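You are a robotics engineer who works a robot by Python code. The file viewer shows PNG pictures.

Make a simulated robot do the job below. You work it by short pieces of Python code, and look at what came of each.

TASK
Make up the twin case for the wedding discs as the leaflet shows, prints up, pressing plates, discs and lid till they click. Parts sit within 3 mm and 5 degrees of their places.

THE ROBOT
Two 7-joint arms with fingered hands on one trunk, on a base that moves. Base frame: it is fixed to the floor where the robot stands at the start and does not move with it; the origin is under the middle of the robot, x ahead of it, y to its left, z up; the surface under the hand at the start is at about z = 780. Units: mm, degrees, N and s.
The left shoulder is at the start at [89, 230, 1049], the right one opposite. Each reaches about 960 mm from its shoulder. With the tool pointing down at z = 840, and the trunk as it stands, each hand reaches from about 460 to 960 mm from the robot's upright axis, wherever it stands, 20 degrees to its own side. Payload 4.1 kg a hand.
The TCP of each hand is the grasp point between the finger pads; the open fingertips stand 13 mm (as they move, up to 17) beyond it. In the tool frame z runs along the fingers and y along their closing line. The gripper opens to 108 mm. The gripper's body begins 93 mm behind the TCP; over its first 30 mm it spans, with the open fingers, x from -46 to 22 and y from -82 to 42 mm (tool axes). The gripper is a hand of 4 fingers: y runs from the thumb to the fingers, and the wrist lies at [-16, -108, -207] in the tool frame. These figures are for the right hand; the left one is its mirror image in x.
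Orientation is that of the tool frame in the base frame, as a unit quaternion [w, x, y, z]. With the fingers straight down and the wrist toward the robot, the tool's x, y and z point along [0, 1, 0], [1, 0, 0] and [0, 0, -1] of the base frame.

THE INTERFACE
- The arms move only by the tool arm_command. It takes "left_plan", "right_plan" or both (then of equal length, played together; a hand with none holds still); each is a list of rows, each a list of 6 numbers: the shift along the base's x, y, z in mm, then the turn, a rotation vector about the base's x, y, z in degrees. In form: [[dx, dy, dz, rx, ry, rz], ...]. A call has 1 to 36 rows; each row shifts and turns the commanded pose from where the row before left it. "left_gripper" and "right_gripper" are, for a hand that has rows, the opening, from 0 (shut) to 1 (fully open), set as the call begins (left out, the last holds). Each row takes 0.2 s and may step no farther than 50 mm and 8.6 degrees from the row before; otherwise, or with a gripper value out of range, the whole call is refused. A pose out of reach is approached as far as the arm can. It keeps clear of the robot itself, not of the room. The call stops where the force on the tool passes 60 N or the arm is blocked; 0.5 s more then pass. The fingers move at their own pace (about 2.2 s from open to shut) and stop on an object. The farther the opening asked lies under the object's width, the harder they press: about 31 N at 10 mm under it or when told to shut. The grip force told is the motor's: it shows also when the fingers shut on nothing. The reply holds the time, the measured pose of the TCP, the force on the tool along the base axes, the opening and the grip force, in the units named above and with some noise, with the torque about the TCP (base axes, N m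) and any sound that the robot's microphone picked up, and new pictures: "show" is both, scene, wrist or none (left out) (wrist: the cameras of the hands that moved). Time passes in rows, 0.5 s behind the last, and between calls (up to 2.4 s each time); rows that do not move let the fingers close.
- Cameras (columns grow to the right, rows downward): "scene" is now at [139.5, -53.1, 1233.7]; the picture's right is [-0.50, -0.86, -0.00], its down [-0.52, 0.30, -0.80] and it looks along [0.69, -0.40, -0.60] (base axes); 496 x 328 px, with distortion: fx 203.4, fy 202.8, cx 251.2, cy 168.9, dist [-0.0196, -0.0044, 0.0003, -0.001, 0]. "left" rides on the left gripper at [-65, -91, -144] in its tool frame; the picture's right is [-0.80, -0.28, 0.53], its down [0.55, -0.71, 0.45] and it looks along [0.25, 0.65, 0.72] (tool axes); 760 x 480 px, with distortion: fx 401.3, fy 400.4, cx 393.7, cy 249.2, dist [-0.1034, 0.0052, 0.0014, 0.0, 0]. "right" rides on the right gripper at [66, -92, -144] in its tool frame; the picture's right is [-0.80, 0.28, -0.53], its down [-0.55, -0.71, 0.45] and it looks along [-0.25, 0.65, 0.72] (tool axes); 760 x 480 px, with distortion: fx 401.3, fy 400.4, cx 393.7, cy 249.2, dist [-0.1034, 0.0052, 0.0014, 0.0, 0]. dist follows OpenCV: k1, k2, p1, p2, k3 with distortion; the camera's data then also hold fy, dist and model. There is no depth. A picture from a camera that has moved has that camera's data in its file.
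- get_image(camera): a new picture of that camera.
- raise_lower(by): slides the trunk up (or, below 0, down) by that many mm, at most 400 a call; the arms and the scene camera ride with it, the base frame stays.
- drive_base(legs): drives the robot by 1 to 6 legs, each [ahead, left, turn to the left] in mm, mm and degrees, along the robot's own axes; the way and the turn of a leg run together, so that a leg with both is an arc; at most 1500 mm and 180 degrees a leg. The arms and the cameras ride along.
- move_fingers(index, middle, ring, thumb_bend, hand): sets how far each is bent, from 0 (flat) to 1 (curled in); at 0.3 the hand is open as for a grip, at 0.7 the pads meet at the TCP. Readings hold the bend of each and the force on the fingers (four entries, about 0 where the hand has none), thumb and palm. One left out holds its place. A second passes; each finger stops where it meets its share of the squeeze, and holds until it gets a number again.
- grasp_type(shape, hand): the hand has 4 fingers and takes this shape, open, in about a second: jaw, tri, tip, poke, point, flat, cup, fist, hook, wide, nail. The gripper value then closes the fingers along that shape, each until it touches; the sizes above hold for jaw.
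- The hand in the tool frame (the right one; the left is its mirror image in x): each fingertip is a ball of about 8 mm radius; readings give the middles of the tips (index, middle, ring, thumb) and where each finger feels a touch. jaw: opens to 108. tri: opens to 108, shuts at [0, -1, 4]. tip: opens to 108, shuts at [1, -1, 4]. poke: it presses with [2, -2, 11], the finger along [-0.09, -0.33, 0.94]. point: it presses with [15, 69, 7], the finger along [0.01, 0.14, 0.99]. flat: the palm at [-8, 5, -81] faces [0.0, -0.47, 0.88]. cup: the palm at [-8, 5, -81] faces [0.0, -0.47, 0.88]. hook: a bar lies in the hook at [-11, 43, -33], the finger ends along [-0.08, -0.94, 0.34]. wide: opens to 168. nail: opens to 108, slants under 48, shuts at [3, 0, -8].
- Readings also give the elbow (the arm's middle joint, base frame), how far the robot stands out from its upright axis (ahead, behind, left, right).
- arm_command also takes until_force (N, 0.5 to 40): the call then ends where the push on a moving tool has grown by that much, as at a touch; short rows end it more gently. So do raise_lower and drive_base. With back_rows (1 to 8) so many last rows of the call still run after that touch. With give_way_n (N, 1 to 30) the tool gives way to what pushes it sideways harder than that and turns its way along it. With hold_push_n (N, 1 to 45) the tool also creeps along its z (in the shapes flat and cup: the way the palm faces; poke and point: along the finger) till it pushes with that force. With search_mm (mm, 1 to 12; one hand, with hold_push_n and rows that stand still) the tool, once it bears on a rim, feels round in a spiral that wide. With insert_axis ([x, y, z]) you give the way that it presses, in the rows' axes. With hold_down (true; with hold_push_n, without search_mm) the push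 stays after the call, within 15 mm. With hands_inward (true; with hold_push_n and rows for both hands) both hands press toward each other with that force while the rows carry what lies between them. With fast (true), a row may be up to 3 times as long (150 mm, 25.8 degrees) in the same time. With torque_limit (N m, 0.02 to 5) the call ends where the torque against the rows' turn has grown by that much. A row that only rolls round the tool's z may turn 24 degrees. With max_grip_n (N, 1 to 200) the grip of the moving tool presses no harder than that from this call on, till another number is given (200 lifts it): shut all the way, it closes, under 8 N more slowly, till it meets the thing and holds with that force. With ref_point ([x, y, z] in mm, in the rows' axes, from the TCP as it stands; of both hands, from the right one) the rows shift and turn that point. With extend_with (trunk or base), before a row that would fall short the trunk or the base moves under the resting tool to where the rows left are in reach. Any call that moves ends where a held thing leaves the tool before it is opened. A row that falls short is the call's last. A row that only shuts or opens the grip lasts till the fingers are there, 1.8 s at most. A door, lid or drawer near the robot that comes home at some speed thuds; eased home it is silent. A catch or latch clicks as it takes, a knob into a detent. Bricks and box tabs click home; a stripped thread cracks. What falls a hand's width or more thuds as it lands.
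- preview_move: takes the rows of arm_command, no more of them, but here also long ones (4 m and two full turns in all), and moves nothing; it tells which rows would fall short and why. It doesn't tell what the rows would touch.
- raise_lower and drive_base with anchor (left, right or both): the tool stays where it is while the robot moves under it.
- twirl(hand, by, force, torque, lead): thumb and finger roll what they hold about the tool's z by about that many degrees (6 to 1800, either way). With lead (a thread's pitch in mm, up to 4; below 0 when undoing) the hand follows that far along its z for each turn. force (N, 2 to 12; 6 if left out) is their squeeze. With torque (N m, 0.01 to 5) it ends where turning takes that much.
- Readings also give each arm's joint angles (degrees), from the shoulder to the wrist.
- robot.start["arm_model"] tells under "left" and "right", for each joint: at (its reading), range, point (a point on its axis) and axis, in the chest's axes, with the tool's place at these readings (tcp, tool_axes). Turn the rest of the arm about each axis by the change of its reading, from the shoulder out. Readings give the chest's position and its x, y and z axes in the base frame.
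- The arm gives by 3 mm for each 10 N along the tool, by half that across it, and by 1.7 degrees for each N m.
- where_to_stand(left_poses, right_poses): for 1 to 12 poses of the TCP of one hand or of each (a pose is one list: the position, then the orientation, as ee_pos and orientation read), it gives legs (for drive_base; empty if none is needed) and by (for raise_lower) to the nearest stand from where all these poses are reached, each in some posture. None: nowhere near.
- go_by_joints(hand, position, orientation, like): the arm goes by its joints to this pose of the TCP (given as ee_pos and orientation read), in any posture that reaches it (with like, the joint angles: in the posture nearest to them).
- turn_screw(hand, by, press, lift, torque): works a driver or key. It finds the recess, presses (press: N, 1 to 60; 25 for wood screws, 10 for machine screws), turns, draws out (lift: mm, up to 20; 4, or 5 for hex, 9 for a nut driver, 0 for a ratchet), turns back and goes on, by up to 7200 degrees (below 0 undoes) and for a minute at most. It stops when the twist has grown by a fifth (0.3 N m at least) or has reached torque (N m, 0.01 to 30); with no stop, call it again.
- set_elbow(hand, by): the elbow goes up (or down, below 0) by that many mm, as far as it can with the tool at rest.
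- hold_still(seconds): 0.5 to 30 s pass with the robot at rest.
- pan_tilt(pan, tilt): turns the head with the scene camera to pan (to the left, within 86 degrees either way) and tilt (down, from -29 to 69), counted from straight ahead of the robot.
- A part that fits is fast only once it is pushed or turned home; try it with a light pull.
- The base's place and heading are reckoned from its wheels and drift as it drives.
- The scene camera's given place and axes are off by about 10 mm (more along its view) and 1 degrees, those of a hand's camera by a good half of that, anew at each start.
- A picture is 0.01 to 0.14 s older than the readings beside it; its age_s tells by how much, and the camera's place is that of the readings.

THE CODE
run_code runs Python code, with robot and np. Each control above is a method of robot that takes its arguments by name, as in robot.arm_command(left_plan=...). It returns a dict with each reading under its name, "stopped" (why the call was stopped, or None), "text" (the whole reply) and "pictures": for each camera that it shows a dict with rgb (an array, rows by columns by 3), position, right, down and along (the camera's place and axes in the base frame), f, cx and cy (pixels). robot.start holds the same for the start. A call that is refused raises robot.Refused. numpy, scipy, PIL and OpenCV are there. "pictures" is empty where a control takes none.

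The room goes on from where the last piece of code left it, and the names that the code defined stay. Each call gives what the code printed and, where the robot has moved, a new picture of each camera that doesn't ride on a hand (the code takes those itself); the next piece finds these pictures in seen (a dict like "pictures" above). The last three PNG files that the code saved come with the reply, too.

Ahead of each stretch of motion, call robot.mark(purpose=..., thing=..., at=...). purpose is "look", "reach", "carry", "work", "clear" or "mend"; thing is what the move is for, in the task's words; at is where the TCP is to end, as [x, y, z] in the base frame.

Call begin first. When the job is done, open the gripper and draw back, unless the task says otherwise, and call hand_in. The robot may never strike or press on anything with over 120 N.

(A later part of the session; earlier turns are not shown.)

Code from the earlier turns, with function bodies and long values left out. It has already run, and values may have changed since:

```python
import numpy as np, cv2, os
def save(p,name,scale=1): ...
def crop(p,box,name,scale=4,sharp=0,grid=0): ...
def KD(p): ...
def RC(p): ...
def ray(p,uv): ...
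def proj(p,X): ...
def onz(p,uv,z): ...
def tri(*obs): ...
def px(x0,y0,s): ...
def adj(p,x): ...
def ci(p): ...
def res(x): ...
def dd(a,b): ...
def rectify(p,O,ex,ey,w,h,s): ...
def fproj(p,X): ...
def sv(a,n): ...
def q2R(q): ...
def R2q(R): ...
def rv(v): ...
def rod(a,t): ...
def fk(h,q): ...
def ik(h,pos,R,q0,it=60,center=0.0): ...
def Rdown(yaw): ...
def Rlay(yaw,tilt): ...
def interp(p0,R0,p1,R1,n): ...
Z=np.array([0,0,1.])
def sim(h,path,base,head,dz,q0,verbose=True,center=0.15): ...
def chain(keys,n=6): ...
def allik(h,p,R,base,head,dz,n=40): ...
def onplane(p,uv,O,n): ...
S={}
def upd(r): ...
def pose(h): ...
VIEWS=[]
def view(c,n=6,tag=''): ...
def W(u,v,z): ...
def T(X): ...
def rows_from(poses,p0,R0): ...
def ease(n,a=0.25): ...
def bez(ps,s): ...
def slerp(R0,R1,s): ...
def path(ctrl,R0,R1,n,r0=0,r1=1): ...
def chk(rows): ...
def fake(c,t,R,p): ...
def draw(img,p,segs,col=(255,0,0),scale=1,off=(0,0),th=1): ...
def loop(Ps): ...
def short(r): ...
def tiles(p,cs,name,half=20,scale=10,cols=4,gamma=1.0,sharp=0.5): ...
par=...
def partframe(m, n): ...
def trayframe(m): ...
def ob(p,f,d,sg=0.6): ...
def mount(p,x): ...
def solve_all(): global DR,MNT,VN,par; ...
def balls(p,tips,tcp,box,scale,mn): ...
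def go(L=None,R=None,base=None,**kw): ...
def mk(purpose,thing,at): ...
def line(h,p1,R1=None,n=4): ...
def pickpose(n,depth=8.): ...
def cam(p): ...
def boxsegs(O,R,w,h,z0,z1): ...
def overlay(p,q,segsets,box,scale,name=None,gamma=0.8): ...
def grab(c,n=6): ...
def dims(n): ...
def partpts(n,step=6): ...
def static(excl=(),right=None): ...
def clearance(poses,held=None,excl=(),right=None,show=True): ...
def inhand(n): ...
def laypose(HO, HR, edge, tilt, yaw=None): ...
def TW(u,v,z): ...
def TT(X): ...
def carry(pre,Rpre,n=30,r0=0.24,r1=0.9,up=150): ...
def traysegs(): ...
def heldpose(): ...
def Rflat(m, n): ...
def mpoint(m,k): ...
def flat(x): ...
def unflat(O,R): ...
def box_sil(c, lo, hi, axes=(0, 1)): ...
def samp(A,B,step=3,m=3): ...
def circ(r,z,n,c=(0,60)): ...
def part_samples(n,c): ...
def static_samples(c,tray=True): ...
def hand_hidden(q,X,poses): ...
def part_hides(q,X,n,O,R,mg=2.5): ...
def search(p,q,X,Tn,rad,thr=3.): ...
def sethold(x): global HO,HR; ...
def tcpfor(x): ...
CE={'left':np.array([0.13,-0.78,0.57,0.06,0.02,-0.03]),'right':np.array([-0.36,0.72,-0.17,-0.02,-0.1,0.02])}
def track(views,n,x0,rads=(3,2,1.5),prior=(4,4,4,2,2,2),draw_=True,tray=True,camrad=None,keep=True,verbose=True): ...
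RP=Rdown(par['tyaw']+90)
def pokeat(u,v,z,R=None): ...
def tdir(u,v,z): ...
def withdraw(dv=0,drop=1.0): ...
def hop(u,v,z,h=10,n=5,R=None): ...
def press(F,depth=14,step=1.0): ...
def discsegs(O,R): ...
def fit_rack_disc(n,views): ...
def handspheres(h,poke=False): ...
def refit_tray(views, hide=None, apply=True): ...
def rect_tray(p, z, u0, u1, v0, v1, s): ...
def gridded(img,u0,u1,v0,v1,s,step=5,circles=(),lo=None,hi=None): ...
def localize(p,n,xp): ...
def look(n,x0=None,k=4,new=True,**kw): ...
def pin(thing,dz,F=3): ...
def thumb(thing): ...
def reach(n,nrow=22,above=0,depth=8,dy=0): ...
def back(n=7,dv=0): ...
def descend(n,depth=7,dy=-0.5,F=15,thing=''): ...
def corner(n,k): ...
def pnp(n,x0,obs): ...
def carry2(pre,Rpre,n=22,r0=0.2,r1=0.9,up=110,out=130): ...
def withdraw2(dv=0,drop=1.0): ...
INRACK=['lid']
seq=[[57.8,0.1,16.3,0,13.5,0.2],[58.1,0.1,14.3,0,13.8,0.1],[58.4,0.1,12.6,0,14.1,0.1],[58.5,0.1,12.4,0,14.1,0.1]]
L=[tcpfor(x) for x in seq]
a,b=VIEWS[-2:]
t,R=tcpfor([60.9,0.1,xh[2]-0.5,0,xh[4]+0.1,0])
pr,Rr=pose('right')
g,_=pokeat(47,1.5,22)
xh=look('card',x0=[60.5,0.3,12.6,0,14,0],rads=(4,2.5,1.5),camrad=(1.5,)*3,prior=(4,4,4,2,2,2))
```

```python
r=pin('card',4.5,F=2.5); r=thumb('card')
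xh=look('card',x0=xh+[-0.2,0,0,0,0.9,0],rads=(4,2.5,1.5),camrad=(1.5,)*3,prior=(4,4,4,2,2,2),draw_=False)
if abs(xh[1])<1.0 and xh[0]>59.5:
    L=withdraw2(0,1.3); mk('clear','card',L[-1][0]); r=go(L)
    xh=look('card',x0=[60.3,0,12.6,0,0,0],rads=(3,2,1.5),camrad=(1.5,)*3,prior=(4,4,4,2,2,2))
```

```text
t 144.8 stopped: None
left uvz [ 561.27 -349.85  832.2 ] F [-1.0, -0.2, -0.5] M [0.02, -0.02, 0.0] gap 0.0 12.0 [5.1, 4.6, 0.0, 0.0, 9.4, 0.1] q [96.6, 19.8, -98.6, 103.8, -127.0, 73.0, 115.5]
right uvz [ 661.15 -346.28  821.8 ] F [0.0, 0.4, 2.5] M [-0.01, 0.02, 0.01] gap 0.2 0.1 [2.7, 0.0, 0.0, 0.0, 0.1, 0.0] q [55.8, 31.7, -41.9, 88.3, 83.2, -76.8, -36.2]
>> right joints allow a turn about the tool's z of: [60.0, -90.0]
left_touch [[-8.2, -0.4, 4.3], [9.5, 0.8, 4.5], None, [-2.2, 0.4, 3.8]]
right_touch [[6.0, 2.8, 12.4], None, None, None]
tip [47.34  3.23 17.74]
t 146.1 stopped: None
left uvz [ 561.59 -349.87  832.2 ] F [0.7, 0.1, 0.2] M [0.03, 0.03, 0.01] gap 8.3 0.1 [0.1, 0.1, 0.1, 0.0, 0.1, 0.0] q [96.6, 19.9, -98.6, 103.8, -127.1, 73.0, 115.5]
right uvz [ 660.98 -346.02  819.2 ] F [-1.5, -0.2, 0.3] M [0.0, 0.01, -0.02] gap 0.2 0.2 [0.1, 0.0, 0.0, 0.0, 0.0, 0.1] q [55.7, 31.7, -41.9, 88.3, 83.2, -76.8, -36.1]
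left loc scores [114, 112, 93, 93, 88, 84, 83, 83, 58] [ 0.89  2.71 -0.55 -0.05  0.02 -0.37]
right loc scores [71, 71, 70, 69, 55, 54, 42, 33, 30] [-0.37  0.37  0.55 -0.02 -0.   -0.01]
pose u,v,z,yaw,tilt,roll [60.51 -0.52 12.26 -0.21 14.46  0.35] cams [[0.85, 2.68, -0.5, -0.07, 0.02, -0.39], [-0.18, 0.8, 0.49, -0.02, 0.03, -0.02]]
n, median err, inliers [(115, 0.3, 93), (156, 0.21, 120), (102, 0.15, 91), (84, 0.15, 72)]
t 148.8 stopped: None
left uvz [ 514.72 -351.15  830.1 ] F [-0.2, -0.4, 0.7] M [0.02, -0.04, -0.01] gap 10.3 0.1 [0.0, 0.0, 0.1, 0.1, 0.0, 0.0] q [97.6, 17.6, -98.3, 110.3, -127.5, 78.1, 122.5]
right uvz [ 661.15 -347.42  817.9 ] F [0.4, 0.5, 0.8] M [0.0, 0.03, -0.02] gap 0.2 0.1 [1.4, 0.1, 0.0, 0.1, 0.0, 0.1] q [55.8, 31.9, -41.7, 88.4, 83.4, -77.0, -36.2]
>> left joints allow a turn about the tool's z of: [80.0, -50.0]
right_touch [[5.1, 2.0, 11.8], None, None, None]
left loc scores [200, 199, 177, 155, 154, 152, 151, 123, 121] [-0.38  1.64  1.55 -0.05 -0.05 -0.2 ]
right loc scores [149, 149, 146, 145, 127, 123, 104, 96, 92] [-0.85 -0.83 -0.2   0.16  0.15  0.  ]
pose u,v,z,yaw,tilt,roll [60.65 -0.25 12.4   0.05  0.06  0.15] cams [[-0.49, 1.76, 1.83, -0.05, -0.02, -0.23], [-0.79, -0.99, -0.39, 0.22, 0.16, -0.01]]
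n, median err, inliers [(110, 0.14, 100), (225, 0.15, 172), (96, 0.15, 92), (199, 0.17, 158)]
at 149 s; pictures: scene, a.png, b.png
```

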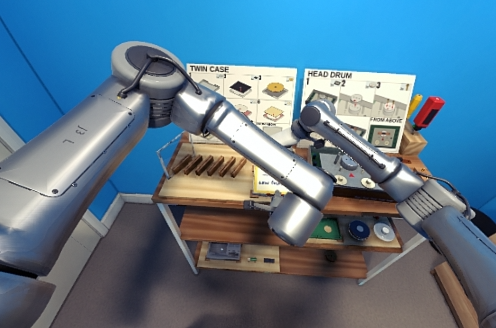

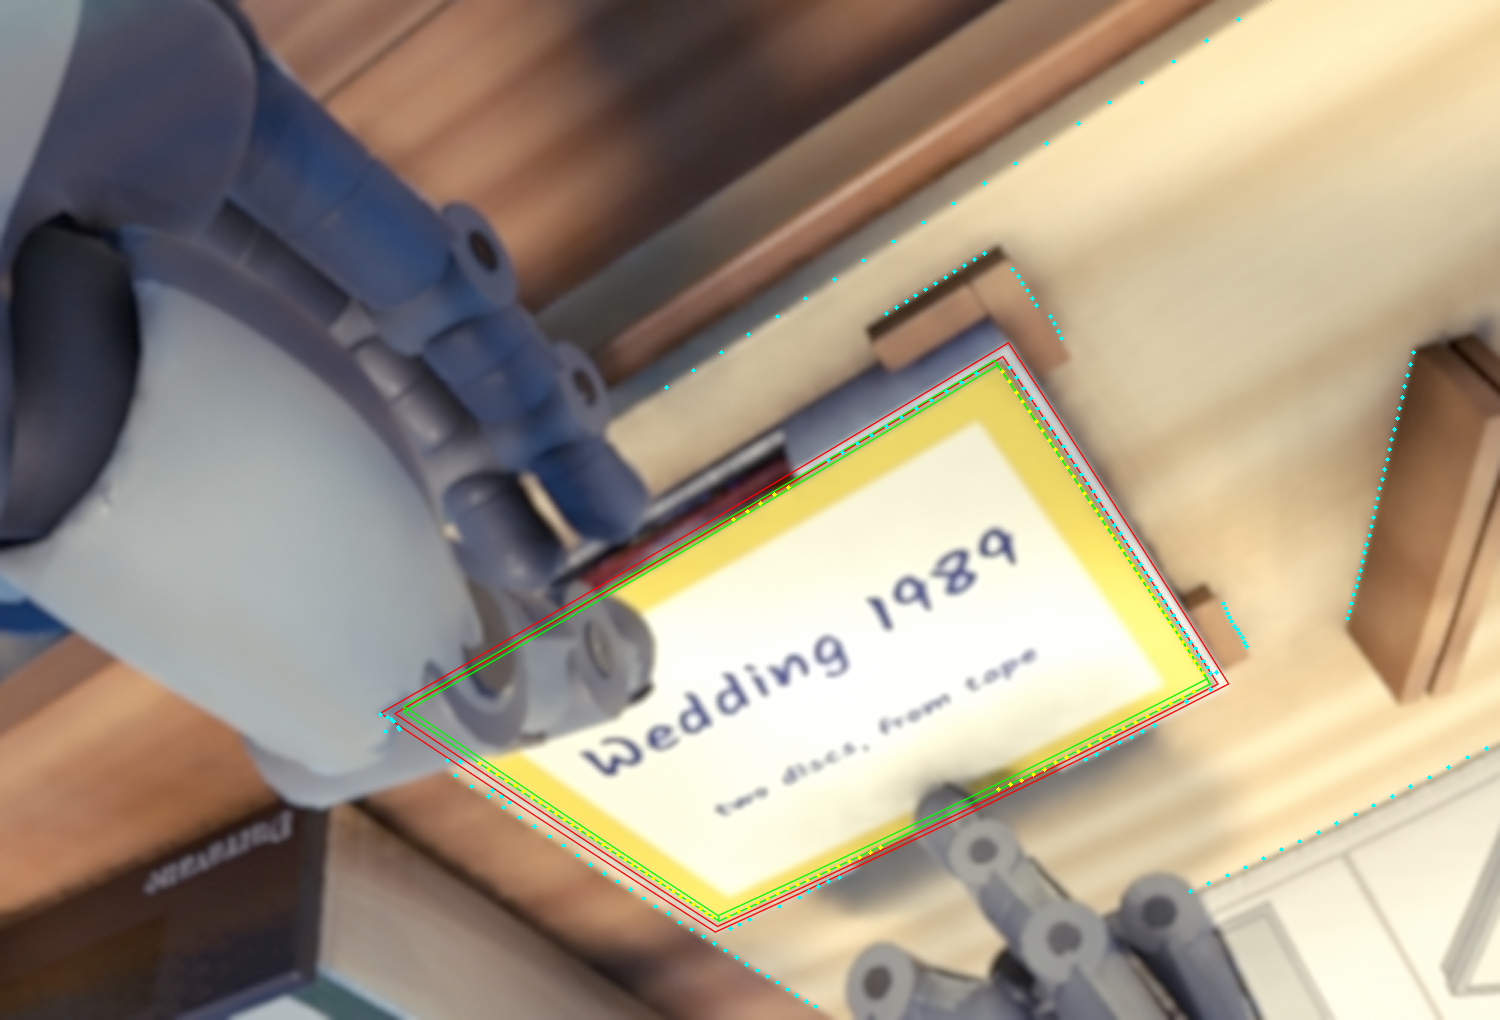

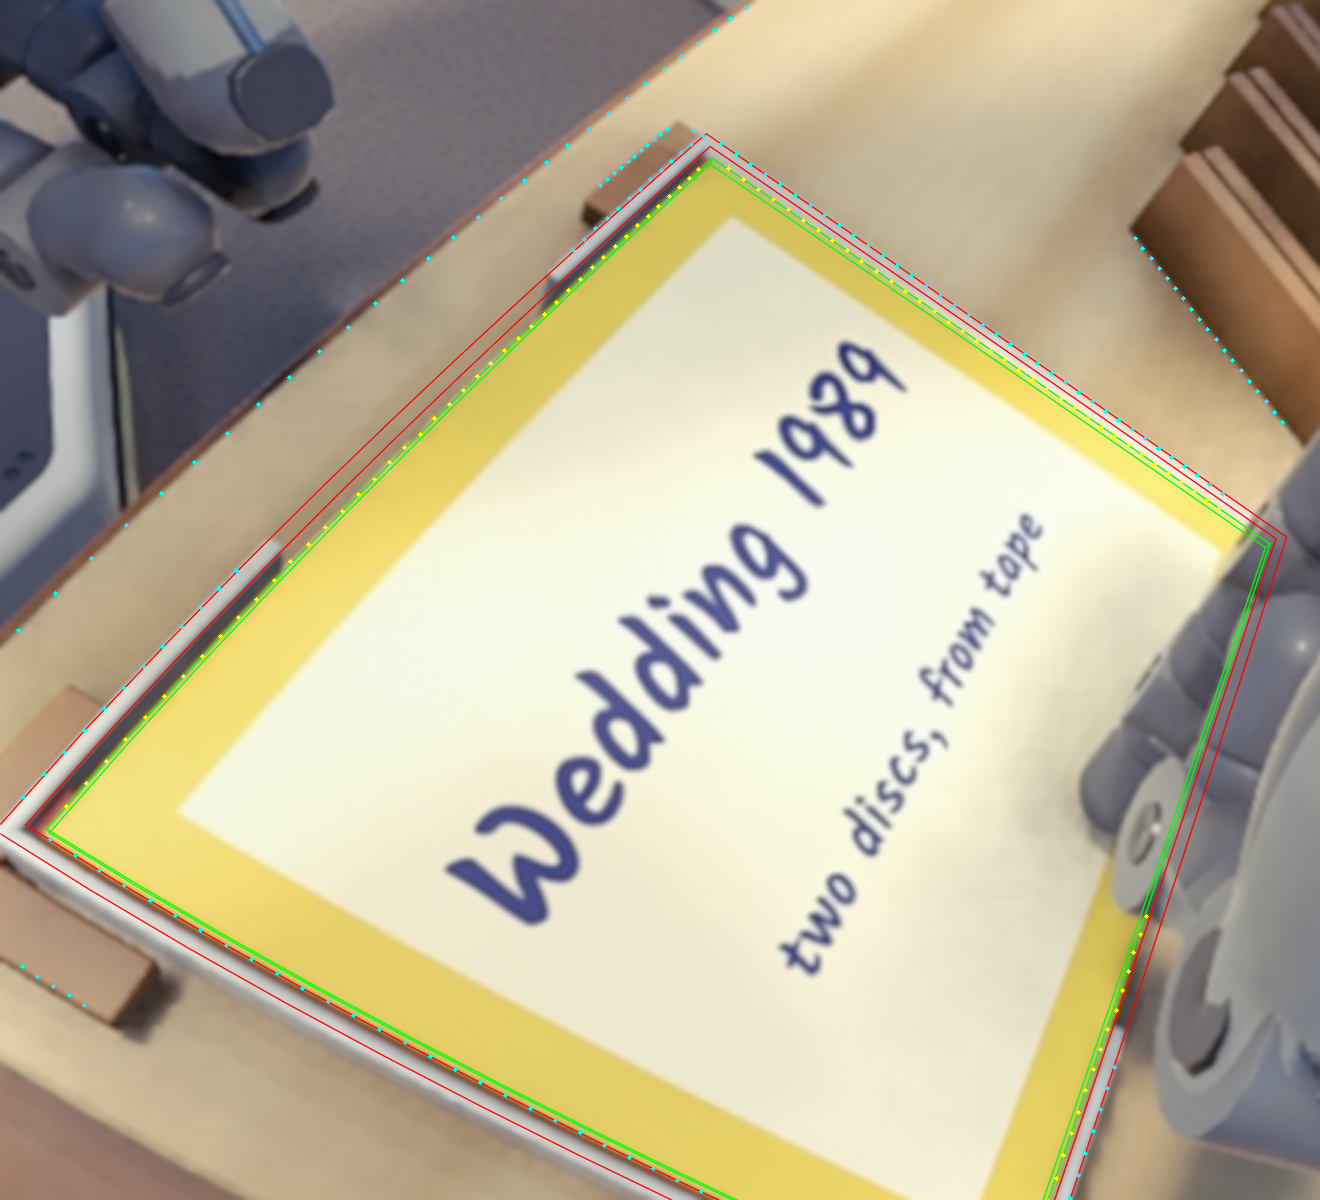

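```python
print(INRACK)
s=view('scene',8,'lidpre')
O,R=partframe(par,'lid')
q=cam(s)
uv=fproj(q,np.array([O+R@np.array([x,y,0]) for x in (-73,73) for y in (0,126)])); print(uv)
x0,y0=(uv.min(0)-25).astype(int); x1,y1=(uv.max(0)+25).astype(int)
x0=max(x0,0);y0=max(y0,0)
i1=overlay(s,q,[],(x0,y0,x1,y1),8,'a.png')
i2=overlay(s,q,[(boxsegs(O,R,par['LW'],par['LH'],0,par['LS']),(0,255,0))],(x0,y0,x1,y1),8,'b.png')
sv(cv2.resize(np.asarray(s['rgb']).astype(np.uint8),None,fx=3,fy=3,interpolation=cv2.INTER_CUBIC),'c.png')
print([(i,p['cam'],p['tag']) for i,p in enumerate(VIEWS)])
```

```text
['lid']
[[166.75 178.41]
 [155.22 150.53]
 [193.83 153.81]
 [187.27 126.4 ]]
[(0, 'scene', 'afterdrive'), (1, 'left', 'afterdrive'), (2, 'right', 'afterdrive'), (3, 'left', ''), (4, 'right', ''), (5, 'left', 'overblack'), (6, 'right', 'hover0'), (7, 'scene', 'overblack'), (8, 'left', 'atblack'), (9, 'left', 'atblack'), (10, 'left', 'blackpre'), (11, 'right', 'blackpre'), (12, 'left', 'black'), (13, 'right', 'black'), (14, 'left', 'black'), (15, 'right', 'black'), (16, 'scene', ''), (17, 'left', 'black'), (18, 'right', 'black'), (19, 'left', 'black'), (20, 'right', 'black'), (21, 'left', 'black'), (22, 'right', 'black'), (23, 'left', 'black'), (24, 'right', 'black'), (25, 'left', 'atydisc'), (26, 'right', 'hover black in'), (27, 'left', 'ydisc gripped'), (28, 'left', 'ydisc'), (29, 'right', 'ydisc'), (30, 'left', 'ydisc'), (31, 'right', 'ydisc'), (32, 'left', 'ydisc'), (33, 'right', 'ydisc'), (34, 'left', 'ydisc'), (35, 'right', 'ydisc'), (36, 'left', 'overred'), (37, 'right', 'hover ydisc in'), (38, 'left', 'red gripped'), (39, 'left', 'red'), (40, 'right', 'red'), (41, 'left', 'red'), (42, 'right', 'red'), (43, 'left', 'red'), (44, 'right', 'red'), (45, 'left', 'red'), (46, 'right', 'red'),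 (47, 'left', 'red'), (48, 'right', 'red'), (49, 'left', 'red'), (50, 'right', 'red'), (51, 'left', 'red'), (52, 'right', 'red'), (53, 'left', 'atwdisc'), (54, 'right', 'hover red in'), (55, 'left', 'wdisc'), (56, 'right', 'wdisc'), (57, 'left', 'wdisc'), (58, 'right', 'wdisc'), (59, 'left', 'wdisc'), (60, 'right', 'wdisc'), (61, 'left', 'wdisc'), (62, 'right', 'wdisc'), (63, 'left', 'wdisc'), (64, 'right', 'wdisc'), (65, 'left', 'wdisc'), (66, 'right', 'wdisc'), (67, 'left', 'wdisc'), (68, 'right', 'wdisc'), (69, 'left', 'wdisc'), (70, 'right', 'wdisc'), (71, 'left', 'wdisc'), (72, 'right', 'wdisc'), (73, 'left', 'atcard'), (74, 'left', 'card'), (75, 'right', 'card'), (76, 'left', 'card'), (77, 'right', 'card'), (78, 'left', 'card'), (79, 'right', 'card'), (80, 'left', 'card'), (81, 'right', 'card'), (82, 'left', 'card'), (83, 'right', 'card'), (84, 'left', 'card'), (85, 'right', 'card'), (86, 'scene', 'lidpre')]
at 149 s; pictures: a.png, b.png, c.png
```

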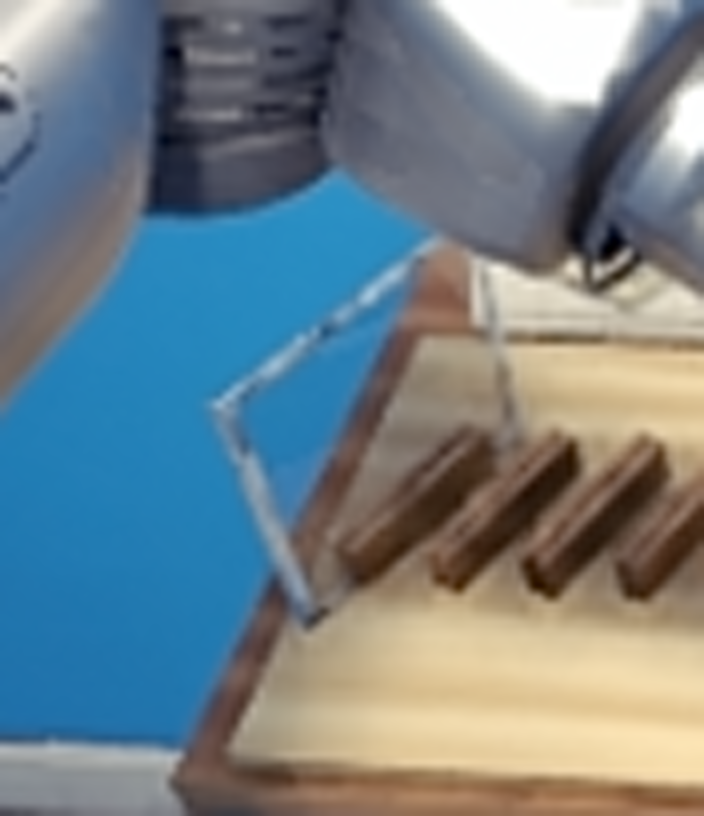

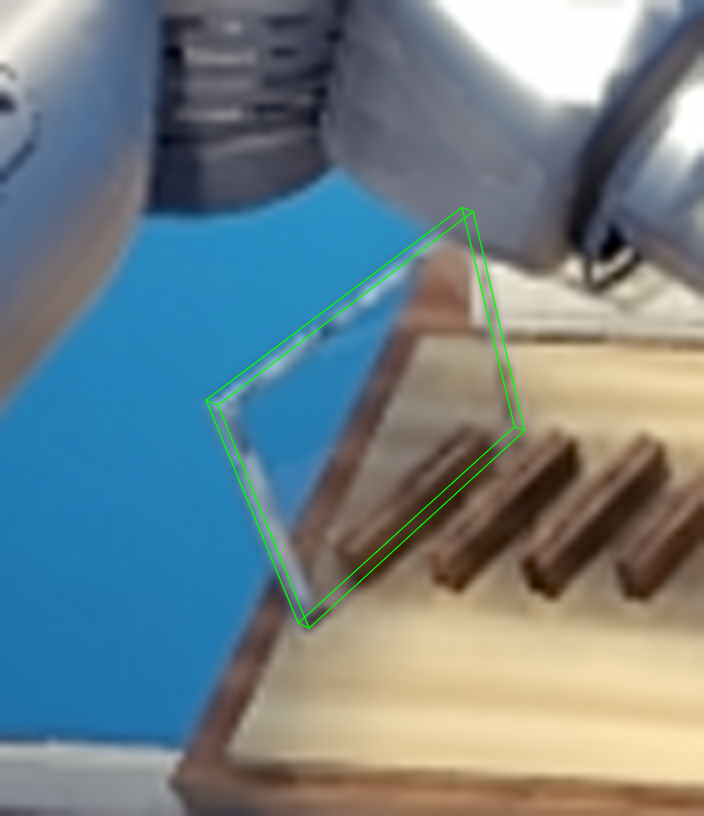

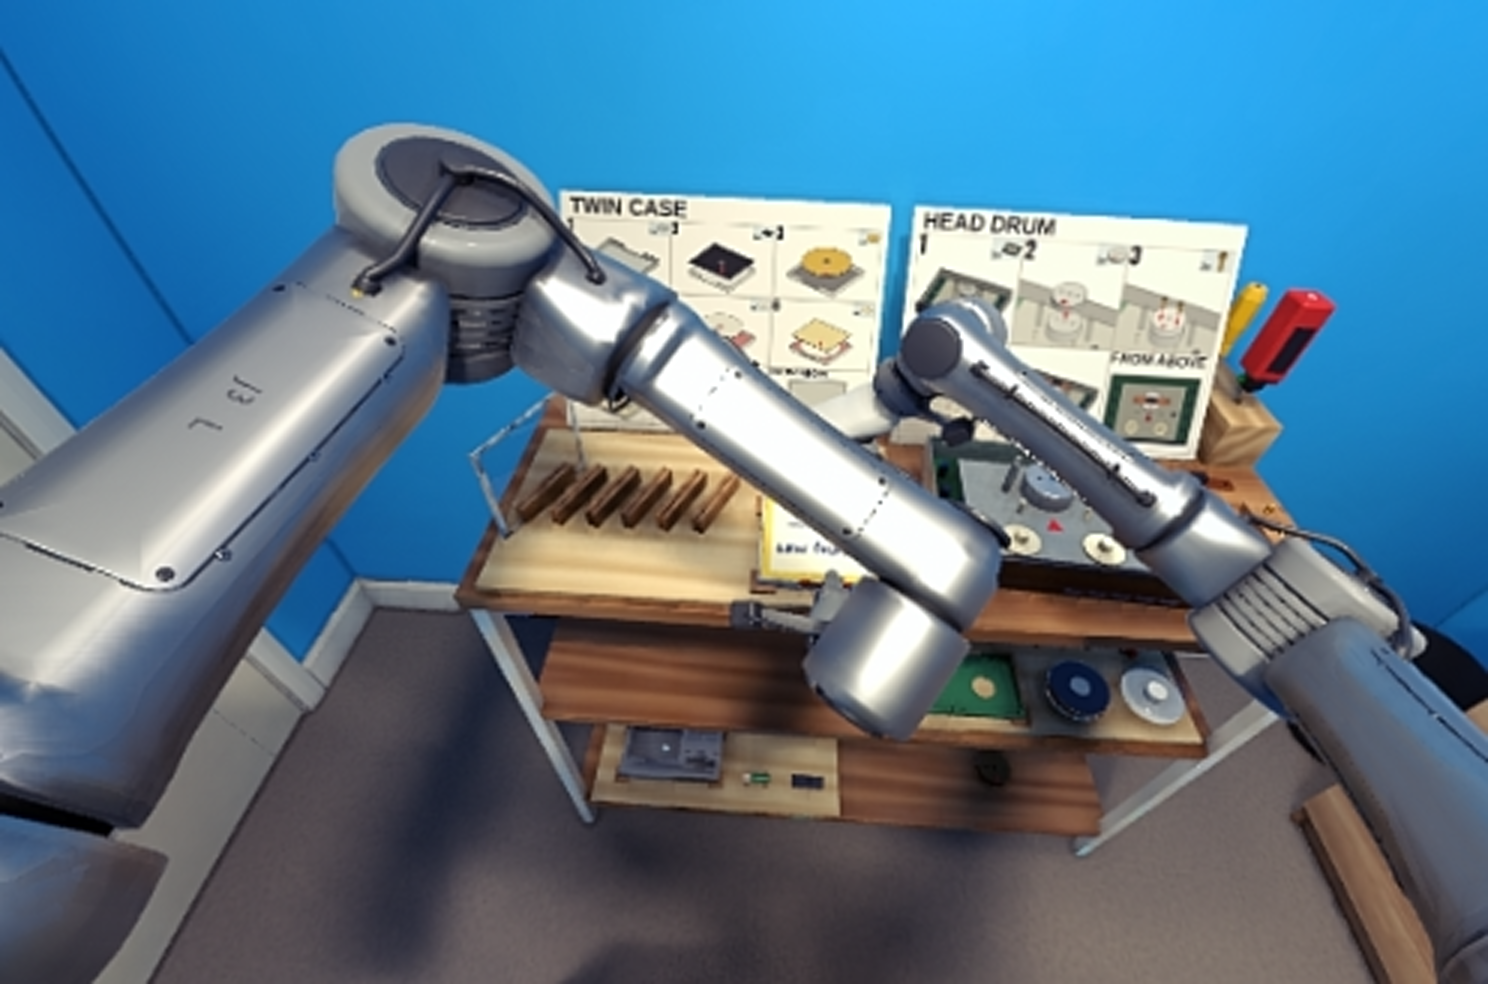

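```python
L=reach('lid',24); L=L+[L[-1]]
Rb=back(7)
clearance(L,excl=(),right=Rb+[Rb[-1]]*(len(L)-len(Rb)))
p0,R0=pose('left'); rows=rows_from(L,p0,R0); chk(rows)
print(robot.preview_move(left_plan=rows)['text'][-600:])
O,R=partframe(par,'lid'); ims=[]
for k in (25,73,5):
    p=VIEWS[k]; q=cam(p)
    uv=fproj(q,np.array([O+R@np.array([x,y,0]) for x in (-73,73) for y in (0,126)])); print(k,uv.round().tolist())
```

```text
0 [512.0, -350.0, 840.0] hand 30 board right 117
1 [509.0, -346.0, 857.0] hand 47 board right 121
2 [508.0, -335.0, 879.0] hand 68 board right 125
3 [509.0, -319.0, 900.0] hand 88 board right 128
4 [512.0, -302.0, 918.0] hand 105 board right 132
5 [517.0, -284.0, 933.0] hand 120 board right 142
6 [522.0, -265.0, 946.0] hand 132 board right 149
7 [529.0, -246.0, 958.0] hand 144 board right 152
8 [536.0, -228.0, 968.0] hand 154 board right 157
9 [544.0, -209.0, 976.0] hand 162 slot right 164
10 [552.0, -190.0, 983.0] hand 165 slot right 172
11 [561.0, -172.0, 989.0] hand 166 slot right 181
12 [571.0, -154.0, 993.0] hand 153 lid right 192
13 [580.0, -136.0, 996.0] hand 136 lid right 202
14 [590.0, -119.0, 997.0] hand 121 lid right 214
15 [600.0, -102.0, 997.0] hand 108 lid right 226
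16 [611.0, -85.0, 996.0] hand 96 lid right 238
17 [621.0, -70.0, 993.0] hand 82 lid right 250
18 [631.0, -55.0, 987.0] hand 66 lid right 242
19 [641.0, -41.0, 978.0] hand 50 lid right 231
20 [651.0, -28.0, 965.0] hand 32 lid right 218
21 [659.0, -18.0, 943.0] hand 9 lid right 210
22 [661.0, -16.0, 923.0] hand -7 lid right 203
23 [661.0, -16.0, 914.0] hand -7 lid right 199
24 [661.0, -16.0, 914.0] hand -7 lid right 199
every row is in reach
left fingertips at the last pose, as now bent (base frame): [[646.0, -187.0, 910.0], [633.0, -175.0, 908.0], [612.0, -172.0, 984.0], [624.0, -200.0, 910.0]]
25 [[363.0, 378.0], [236.0, 330.0], [522.0, 283.0], [445.0, 181.0]]
73 [[312.0, 322.0], [197.0, 266.0], [442.0, 238.0], [353.0, 143.0]]
5 [[376.0, 362.0], [283.0, 321.0], [505.0, 284.0], [444.0, 210.0]]
at 149 s; pictures: scene
```

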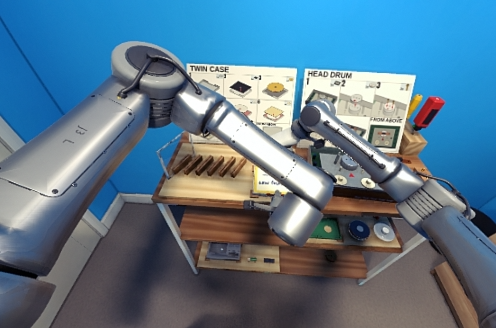

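```python
O,R=partframe(par,'lid')
sg=boxsegs(O,R,par['LW'],par['LH'],0,par['LS'])
overlay(VIEWS[25],cam(VIEWS[25]),[],(210,150,550,400),4,'a.png',gamma=0.9)
overlay(VIEWS[25],cam(VIEWS[25]),[(sg,(0,255,0))],(210,150,550,400),4,'b.png',gamma=0.9)
overlay(VIEWS[73],cam(VIEWS[73]),[(sg,(0,255,0))],(170,120,470,340),4,'c.png',gamma=0.9)
```

```text
at 149 s; pictures: a.png, b.png, c.png
```

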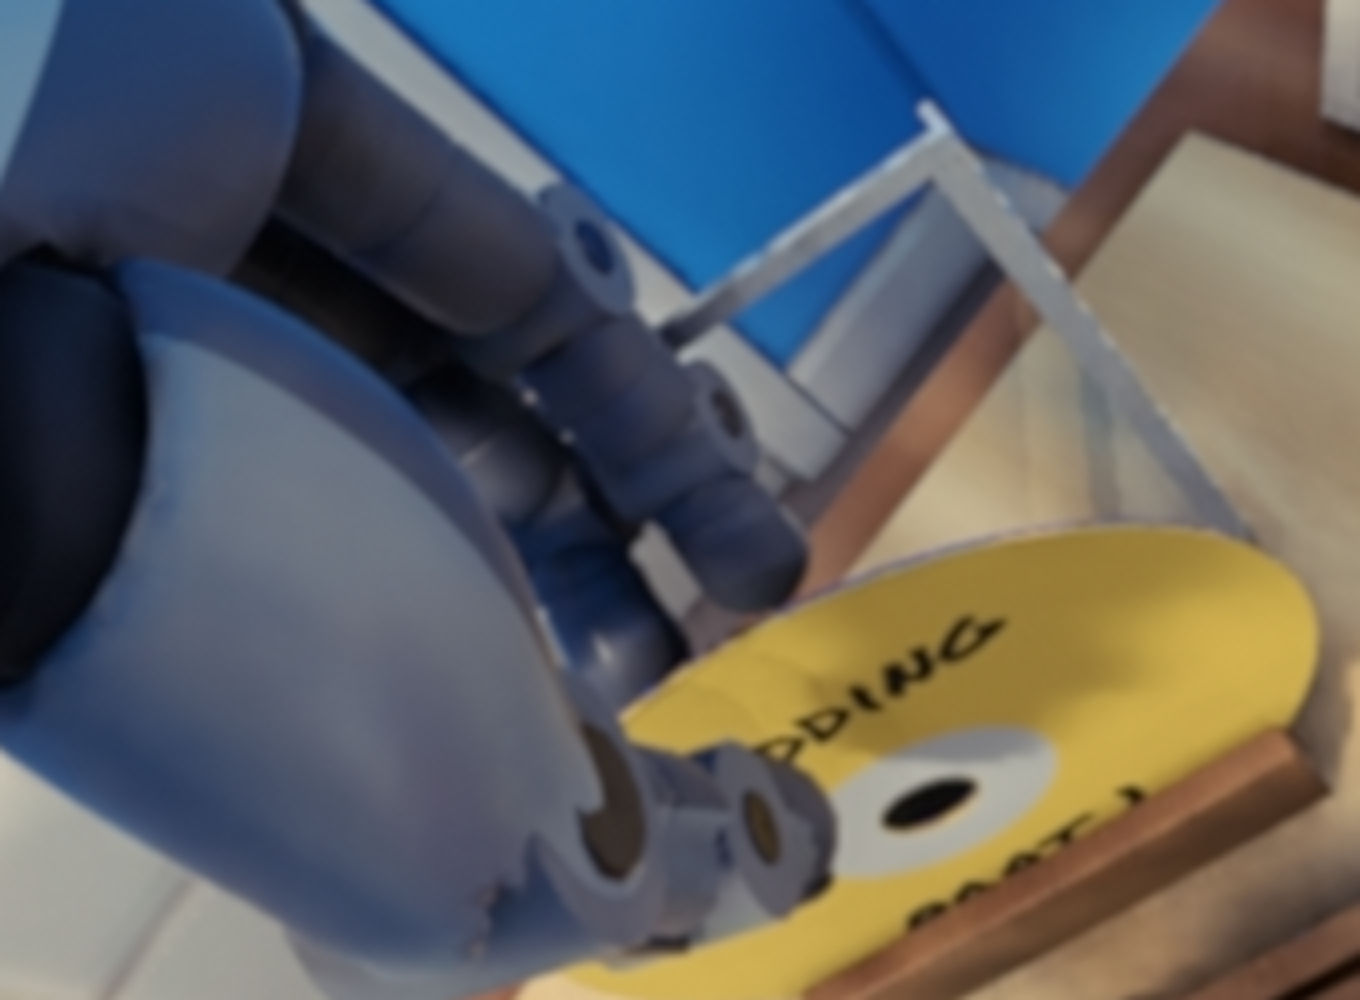

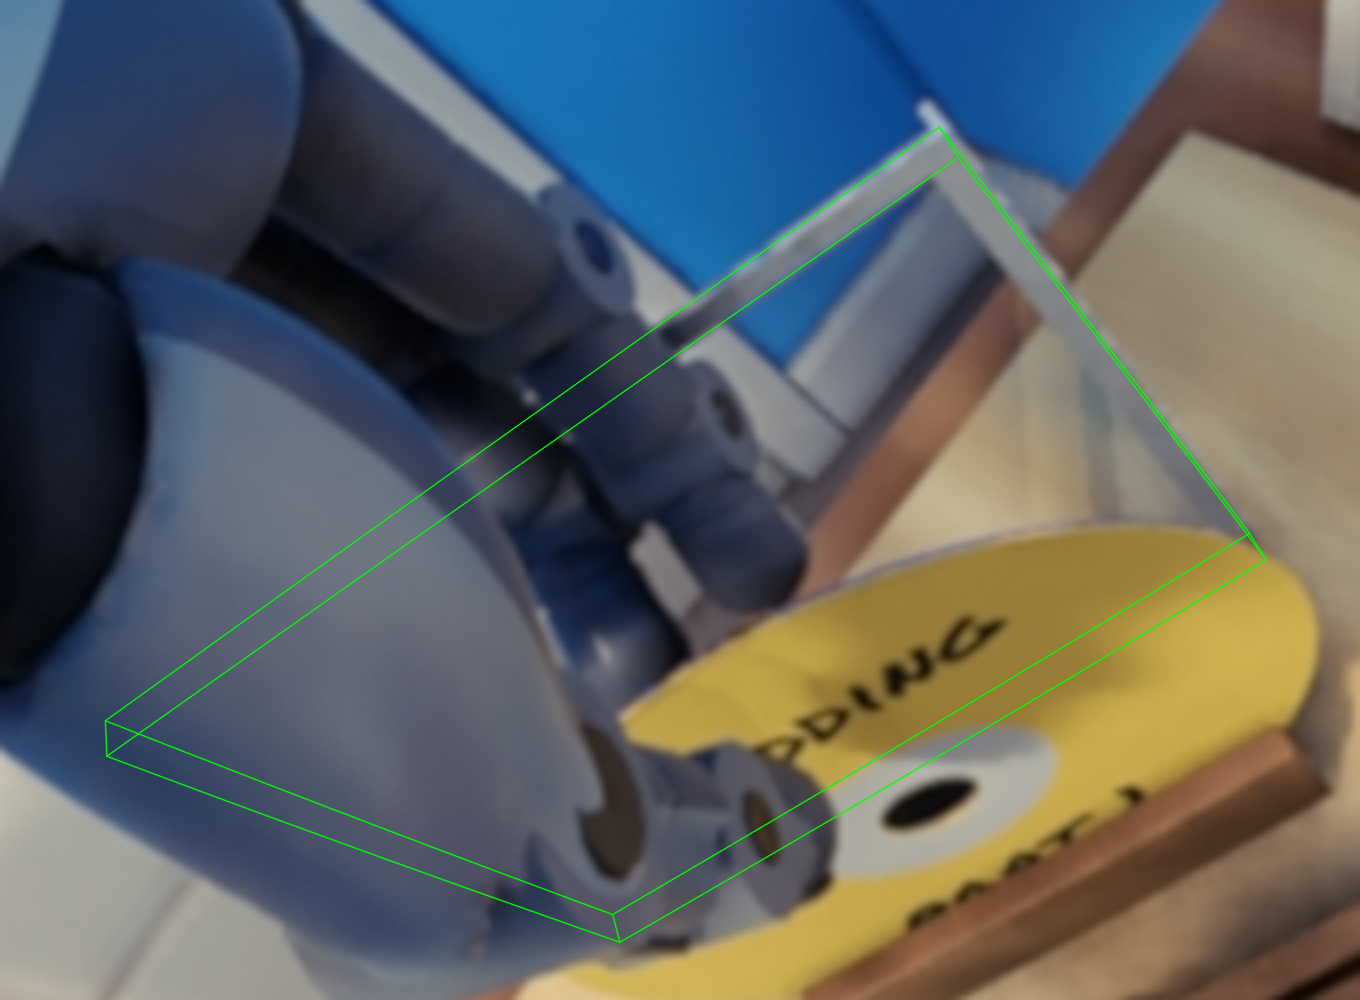

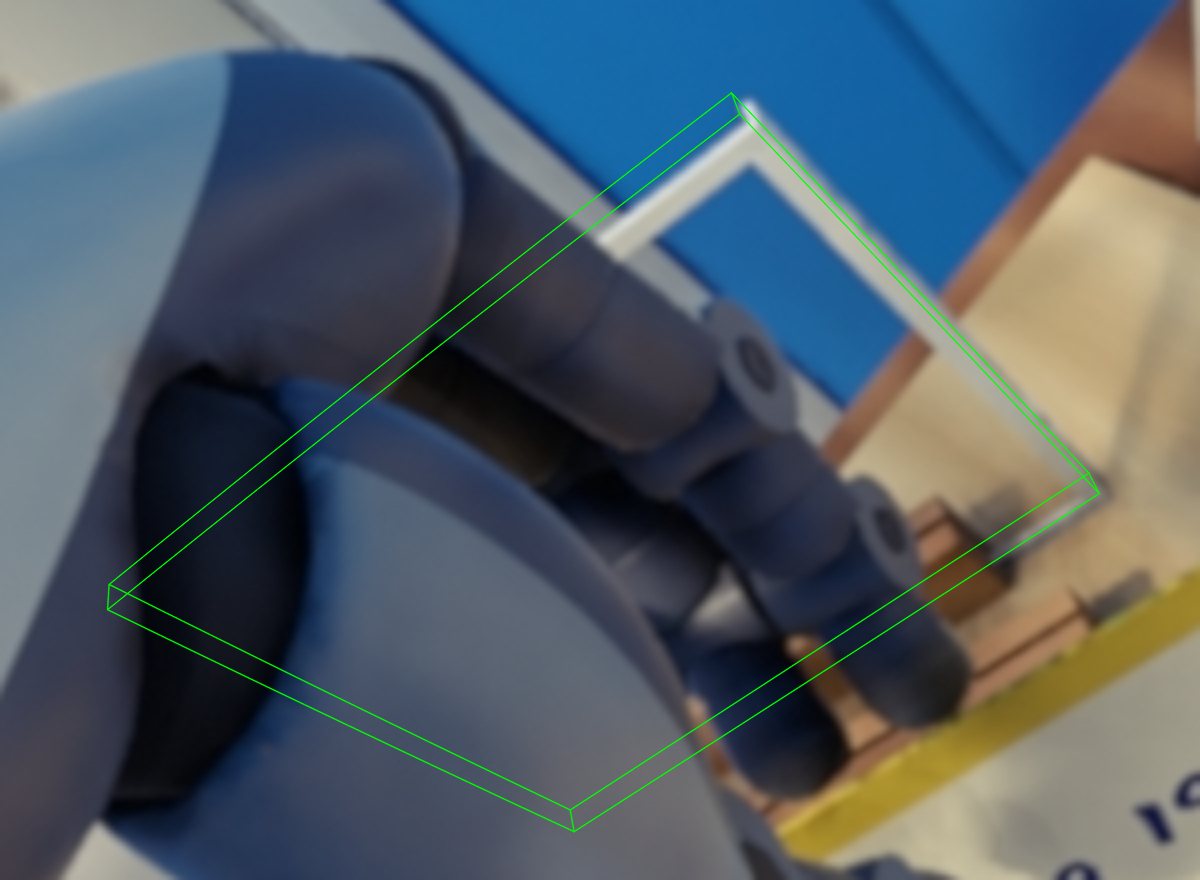

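```python
mk('reach','lid',L[-1][0])
r=go(L,back(7),left_gripper=0.24)
p=view('left',6,'atlid'); O,R=partframe(par,'lid')
sg=boxsegs(O,R,par['LW'],par['LH'],0,par['LS'])
overlay(p,cam(p),[],(200,140,700,480),3,'a.png',gamma=0.8)
overlay(p,cam(p),[(sg,(0,255,0))],(200,140,700,480),3,'b.png',gamma=0.8)
p2=view('right',6,'hover card in'); overlay(p2,cam(p2),[],(0,60,440,460),3,'c.png',gamma=0.8)
print(T(L[-1][0]),S['left_fingertips'])
```

```text
t 154.9 stopped: None
left uvz [662.66 -14.59 913.5 ] F [-0.1, -0.7, 0.1] M [0.02, -0.04, 0.03] gap 23.8 0.0 [0.0, 0.0, 0.0, 0.0, 0.0, 0.1] q [105.6, 53.4, -112.1, 85.9, -98.9, 80.9, -62.1]
right uvz [ 696.06 -380.72  872.9 ] F [-0.1, -0.2, -0.8] M [-0.02, 0.01, 0.0] gap 0.2 0.1 [0.0, 0.0, 0.1, 0.0, 0.0, 0.0] q [61.3, 34.0, -38.2, 82.0, 88.8, -82.1, -41.0]
>> left joints allow a turn about the tool's z of: [90.0, -270.0]
>> right joints allow a turn about the tool's z of: [230.0, -60.0]
[661.32 -15.6  913.51] [[-9.2, 21.6, 4.9], [9.2, 19.6, 5.2], [27.2, -8.3, -60.5], [0.8, -22.0, 3.0]]
at 155 s; pictures: scene, a.png, b.png, c.png
```

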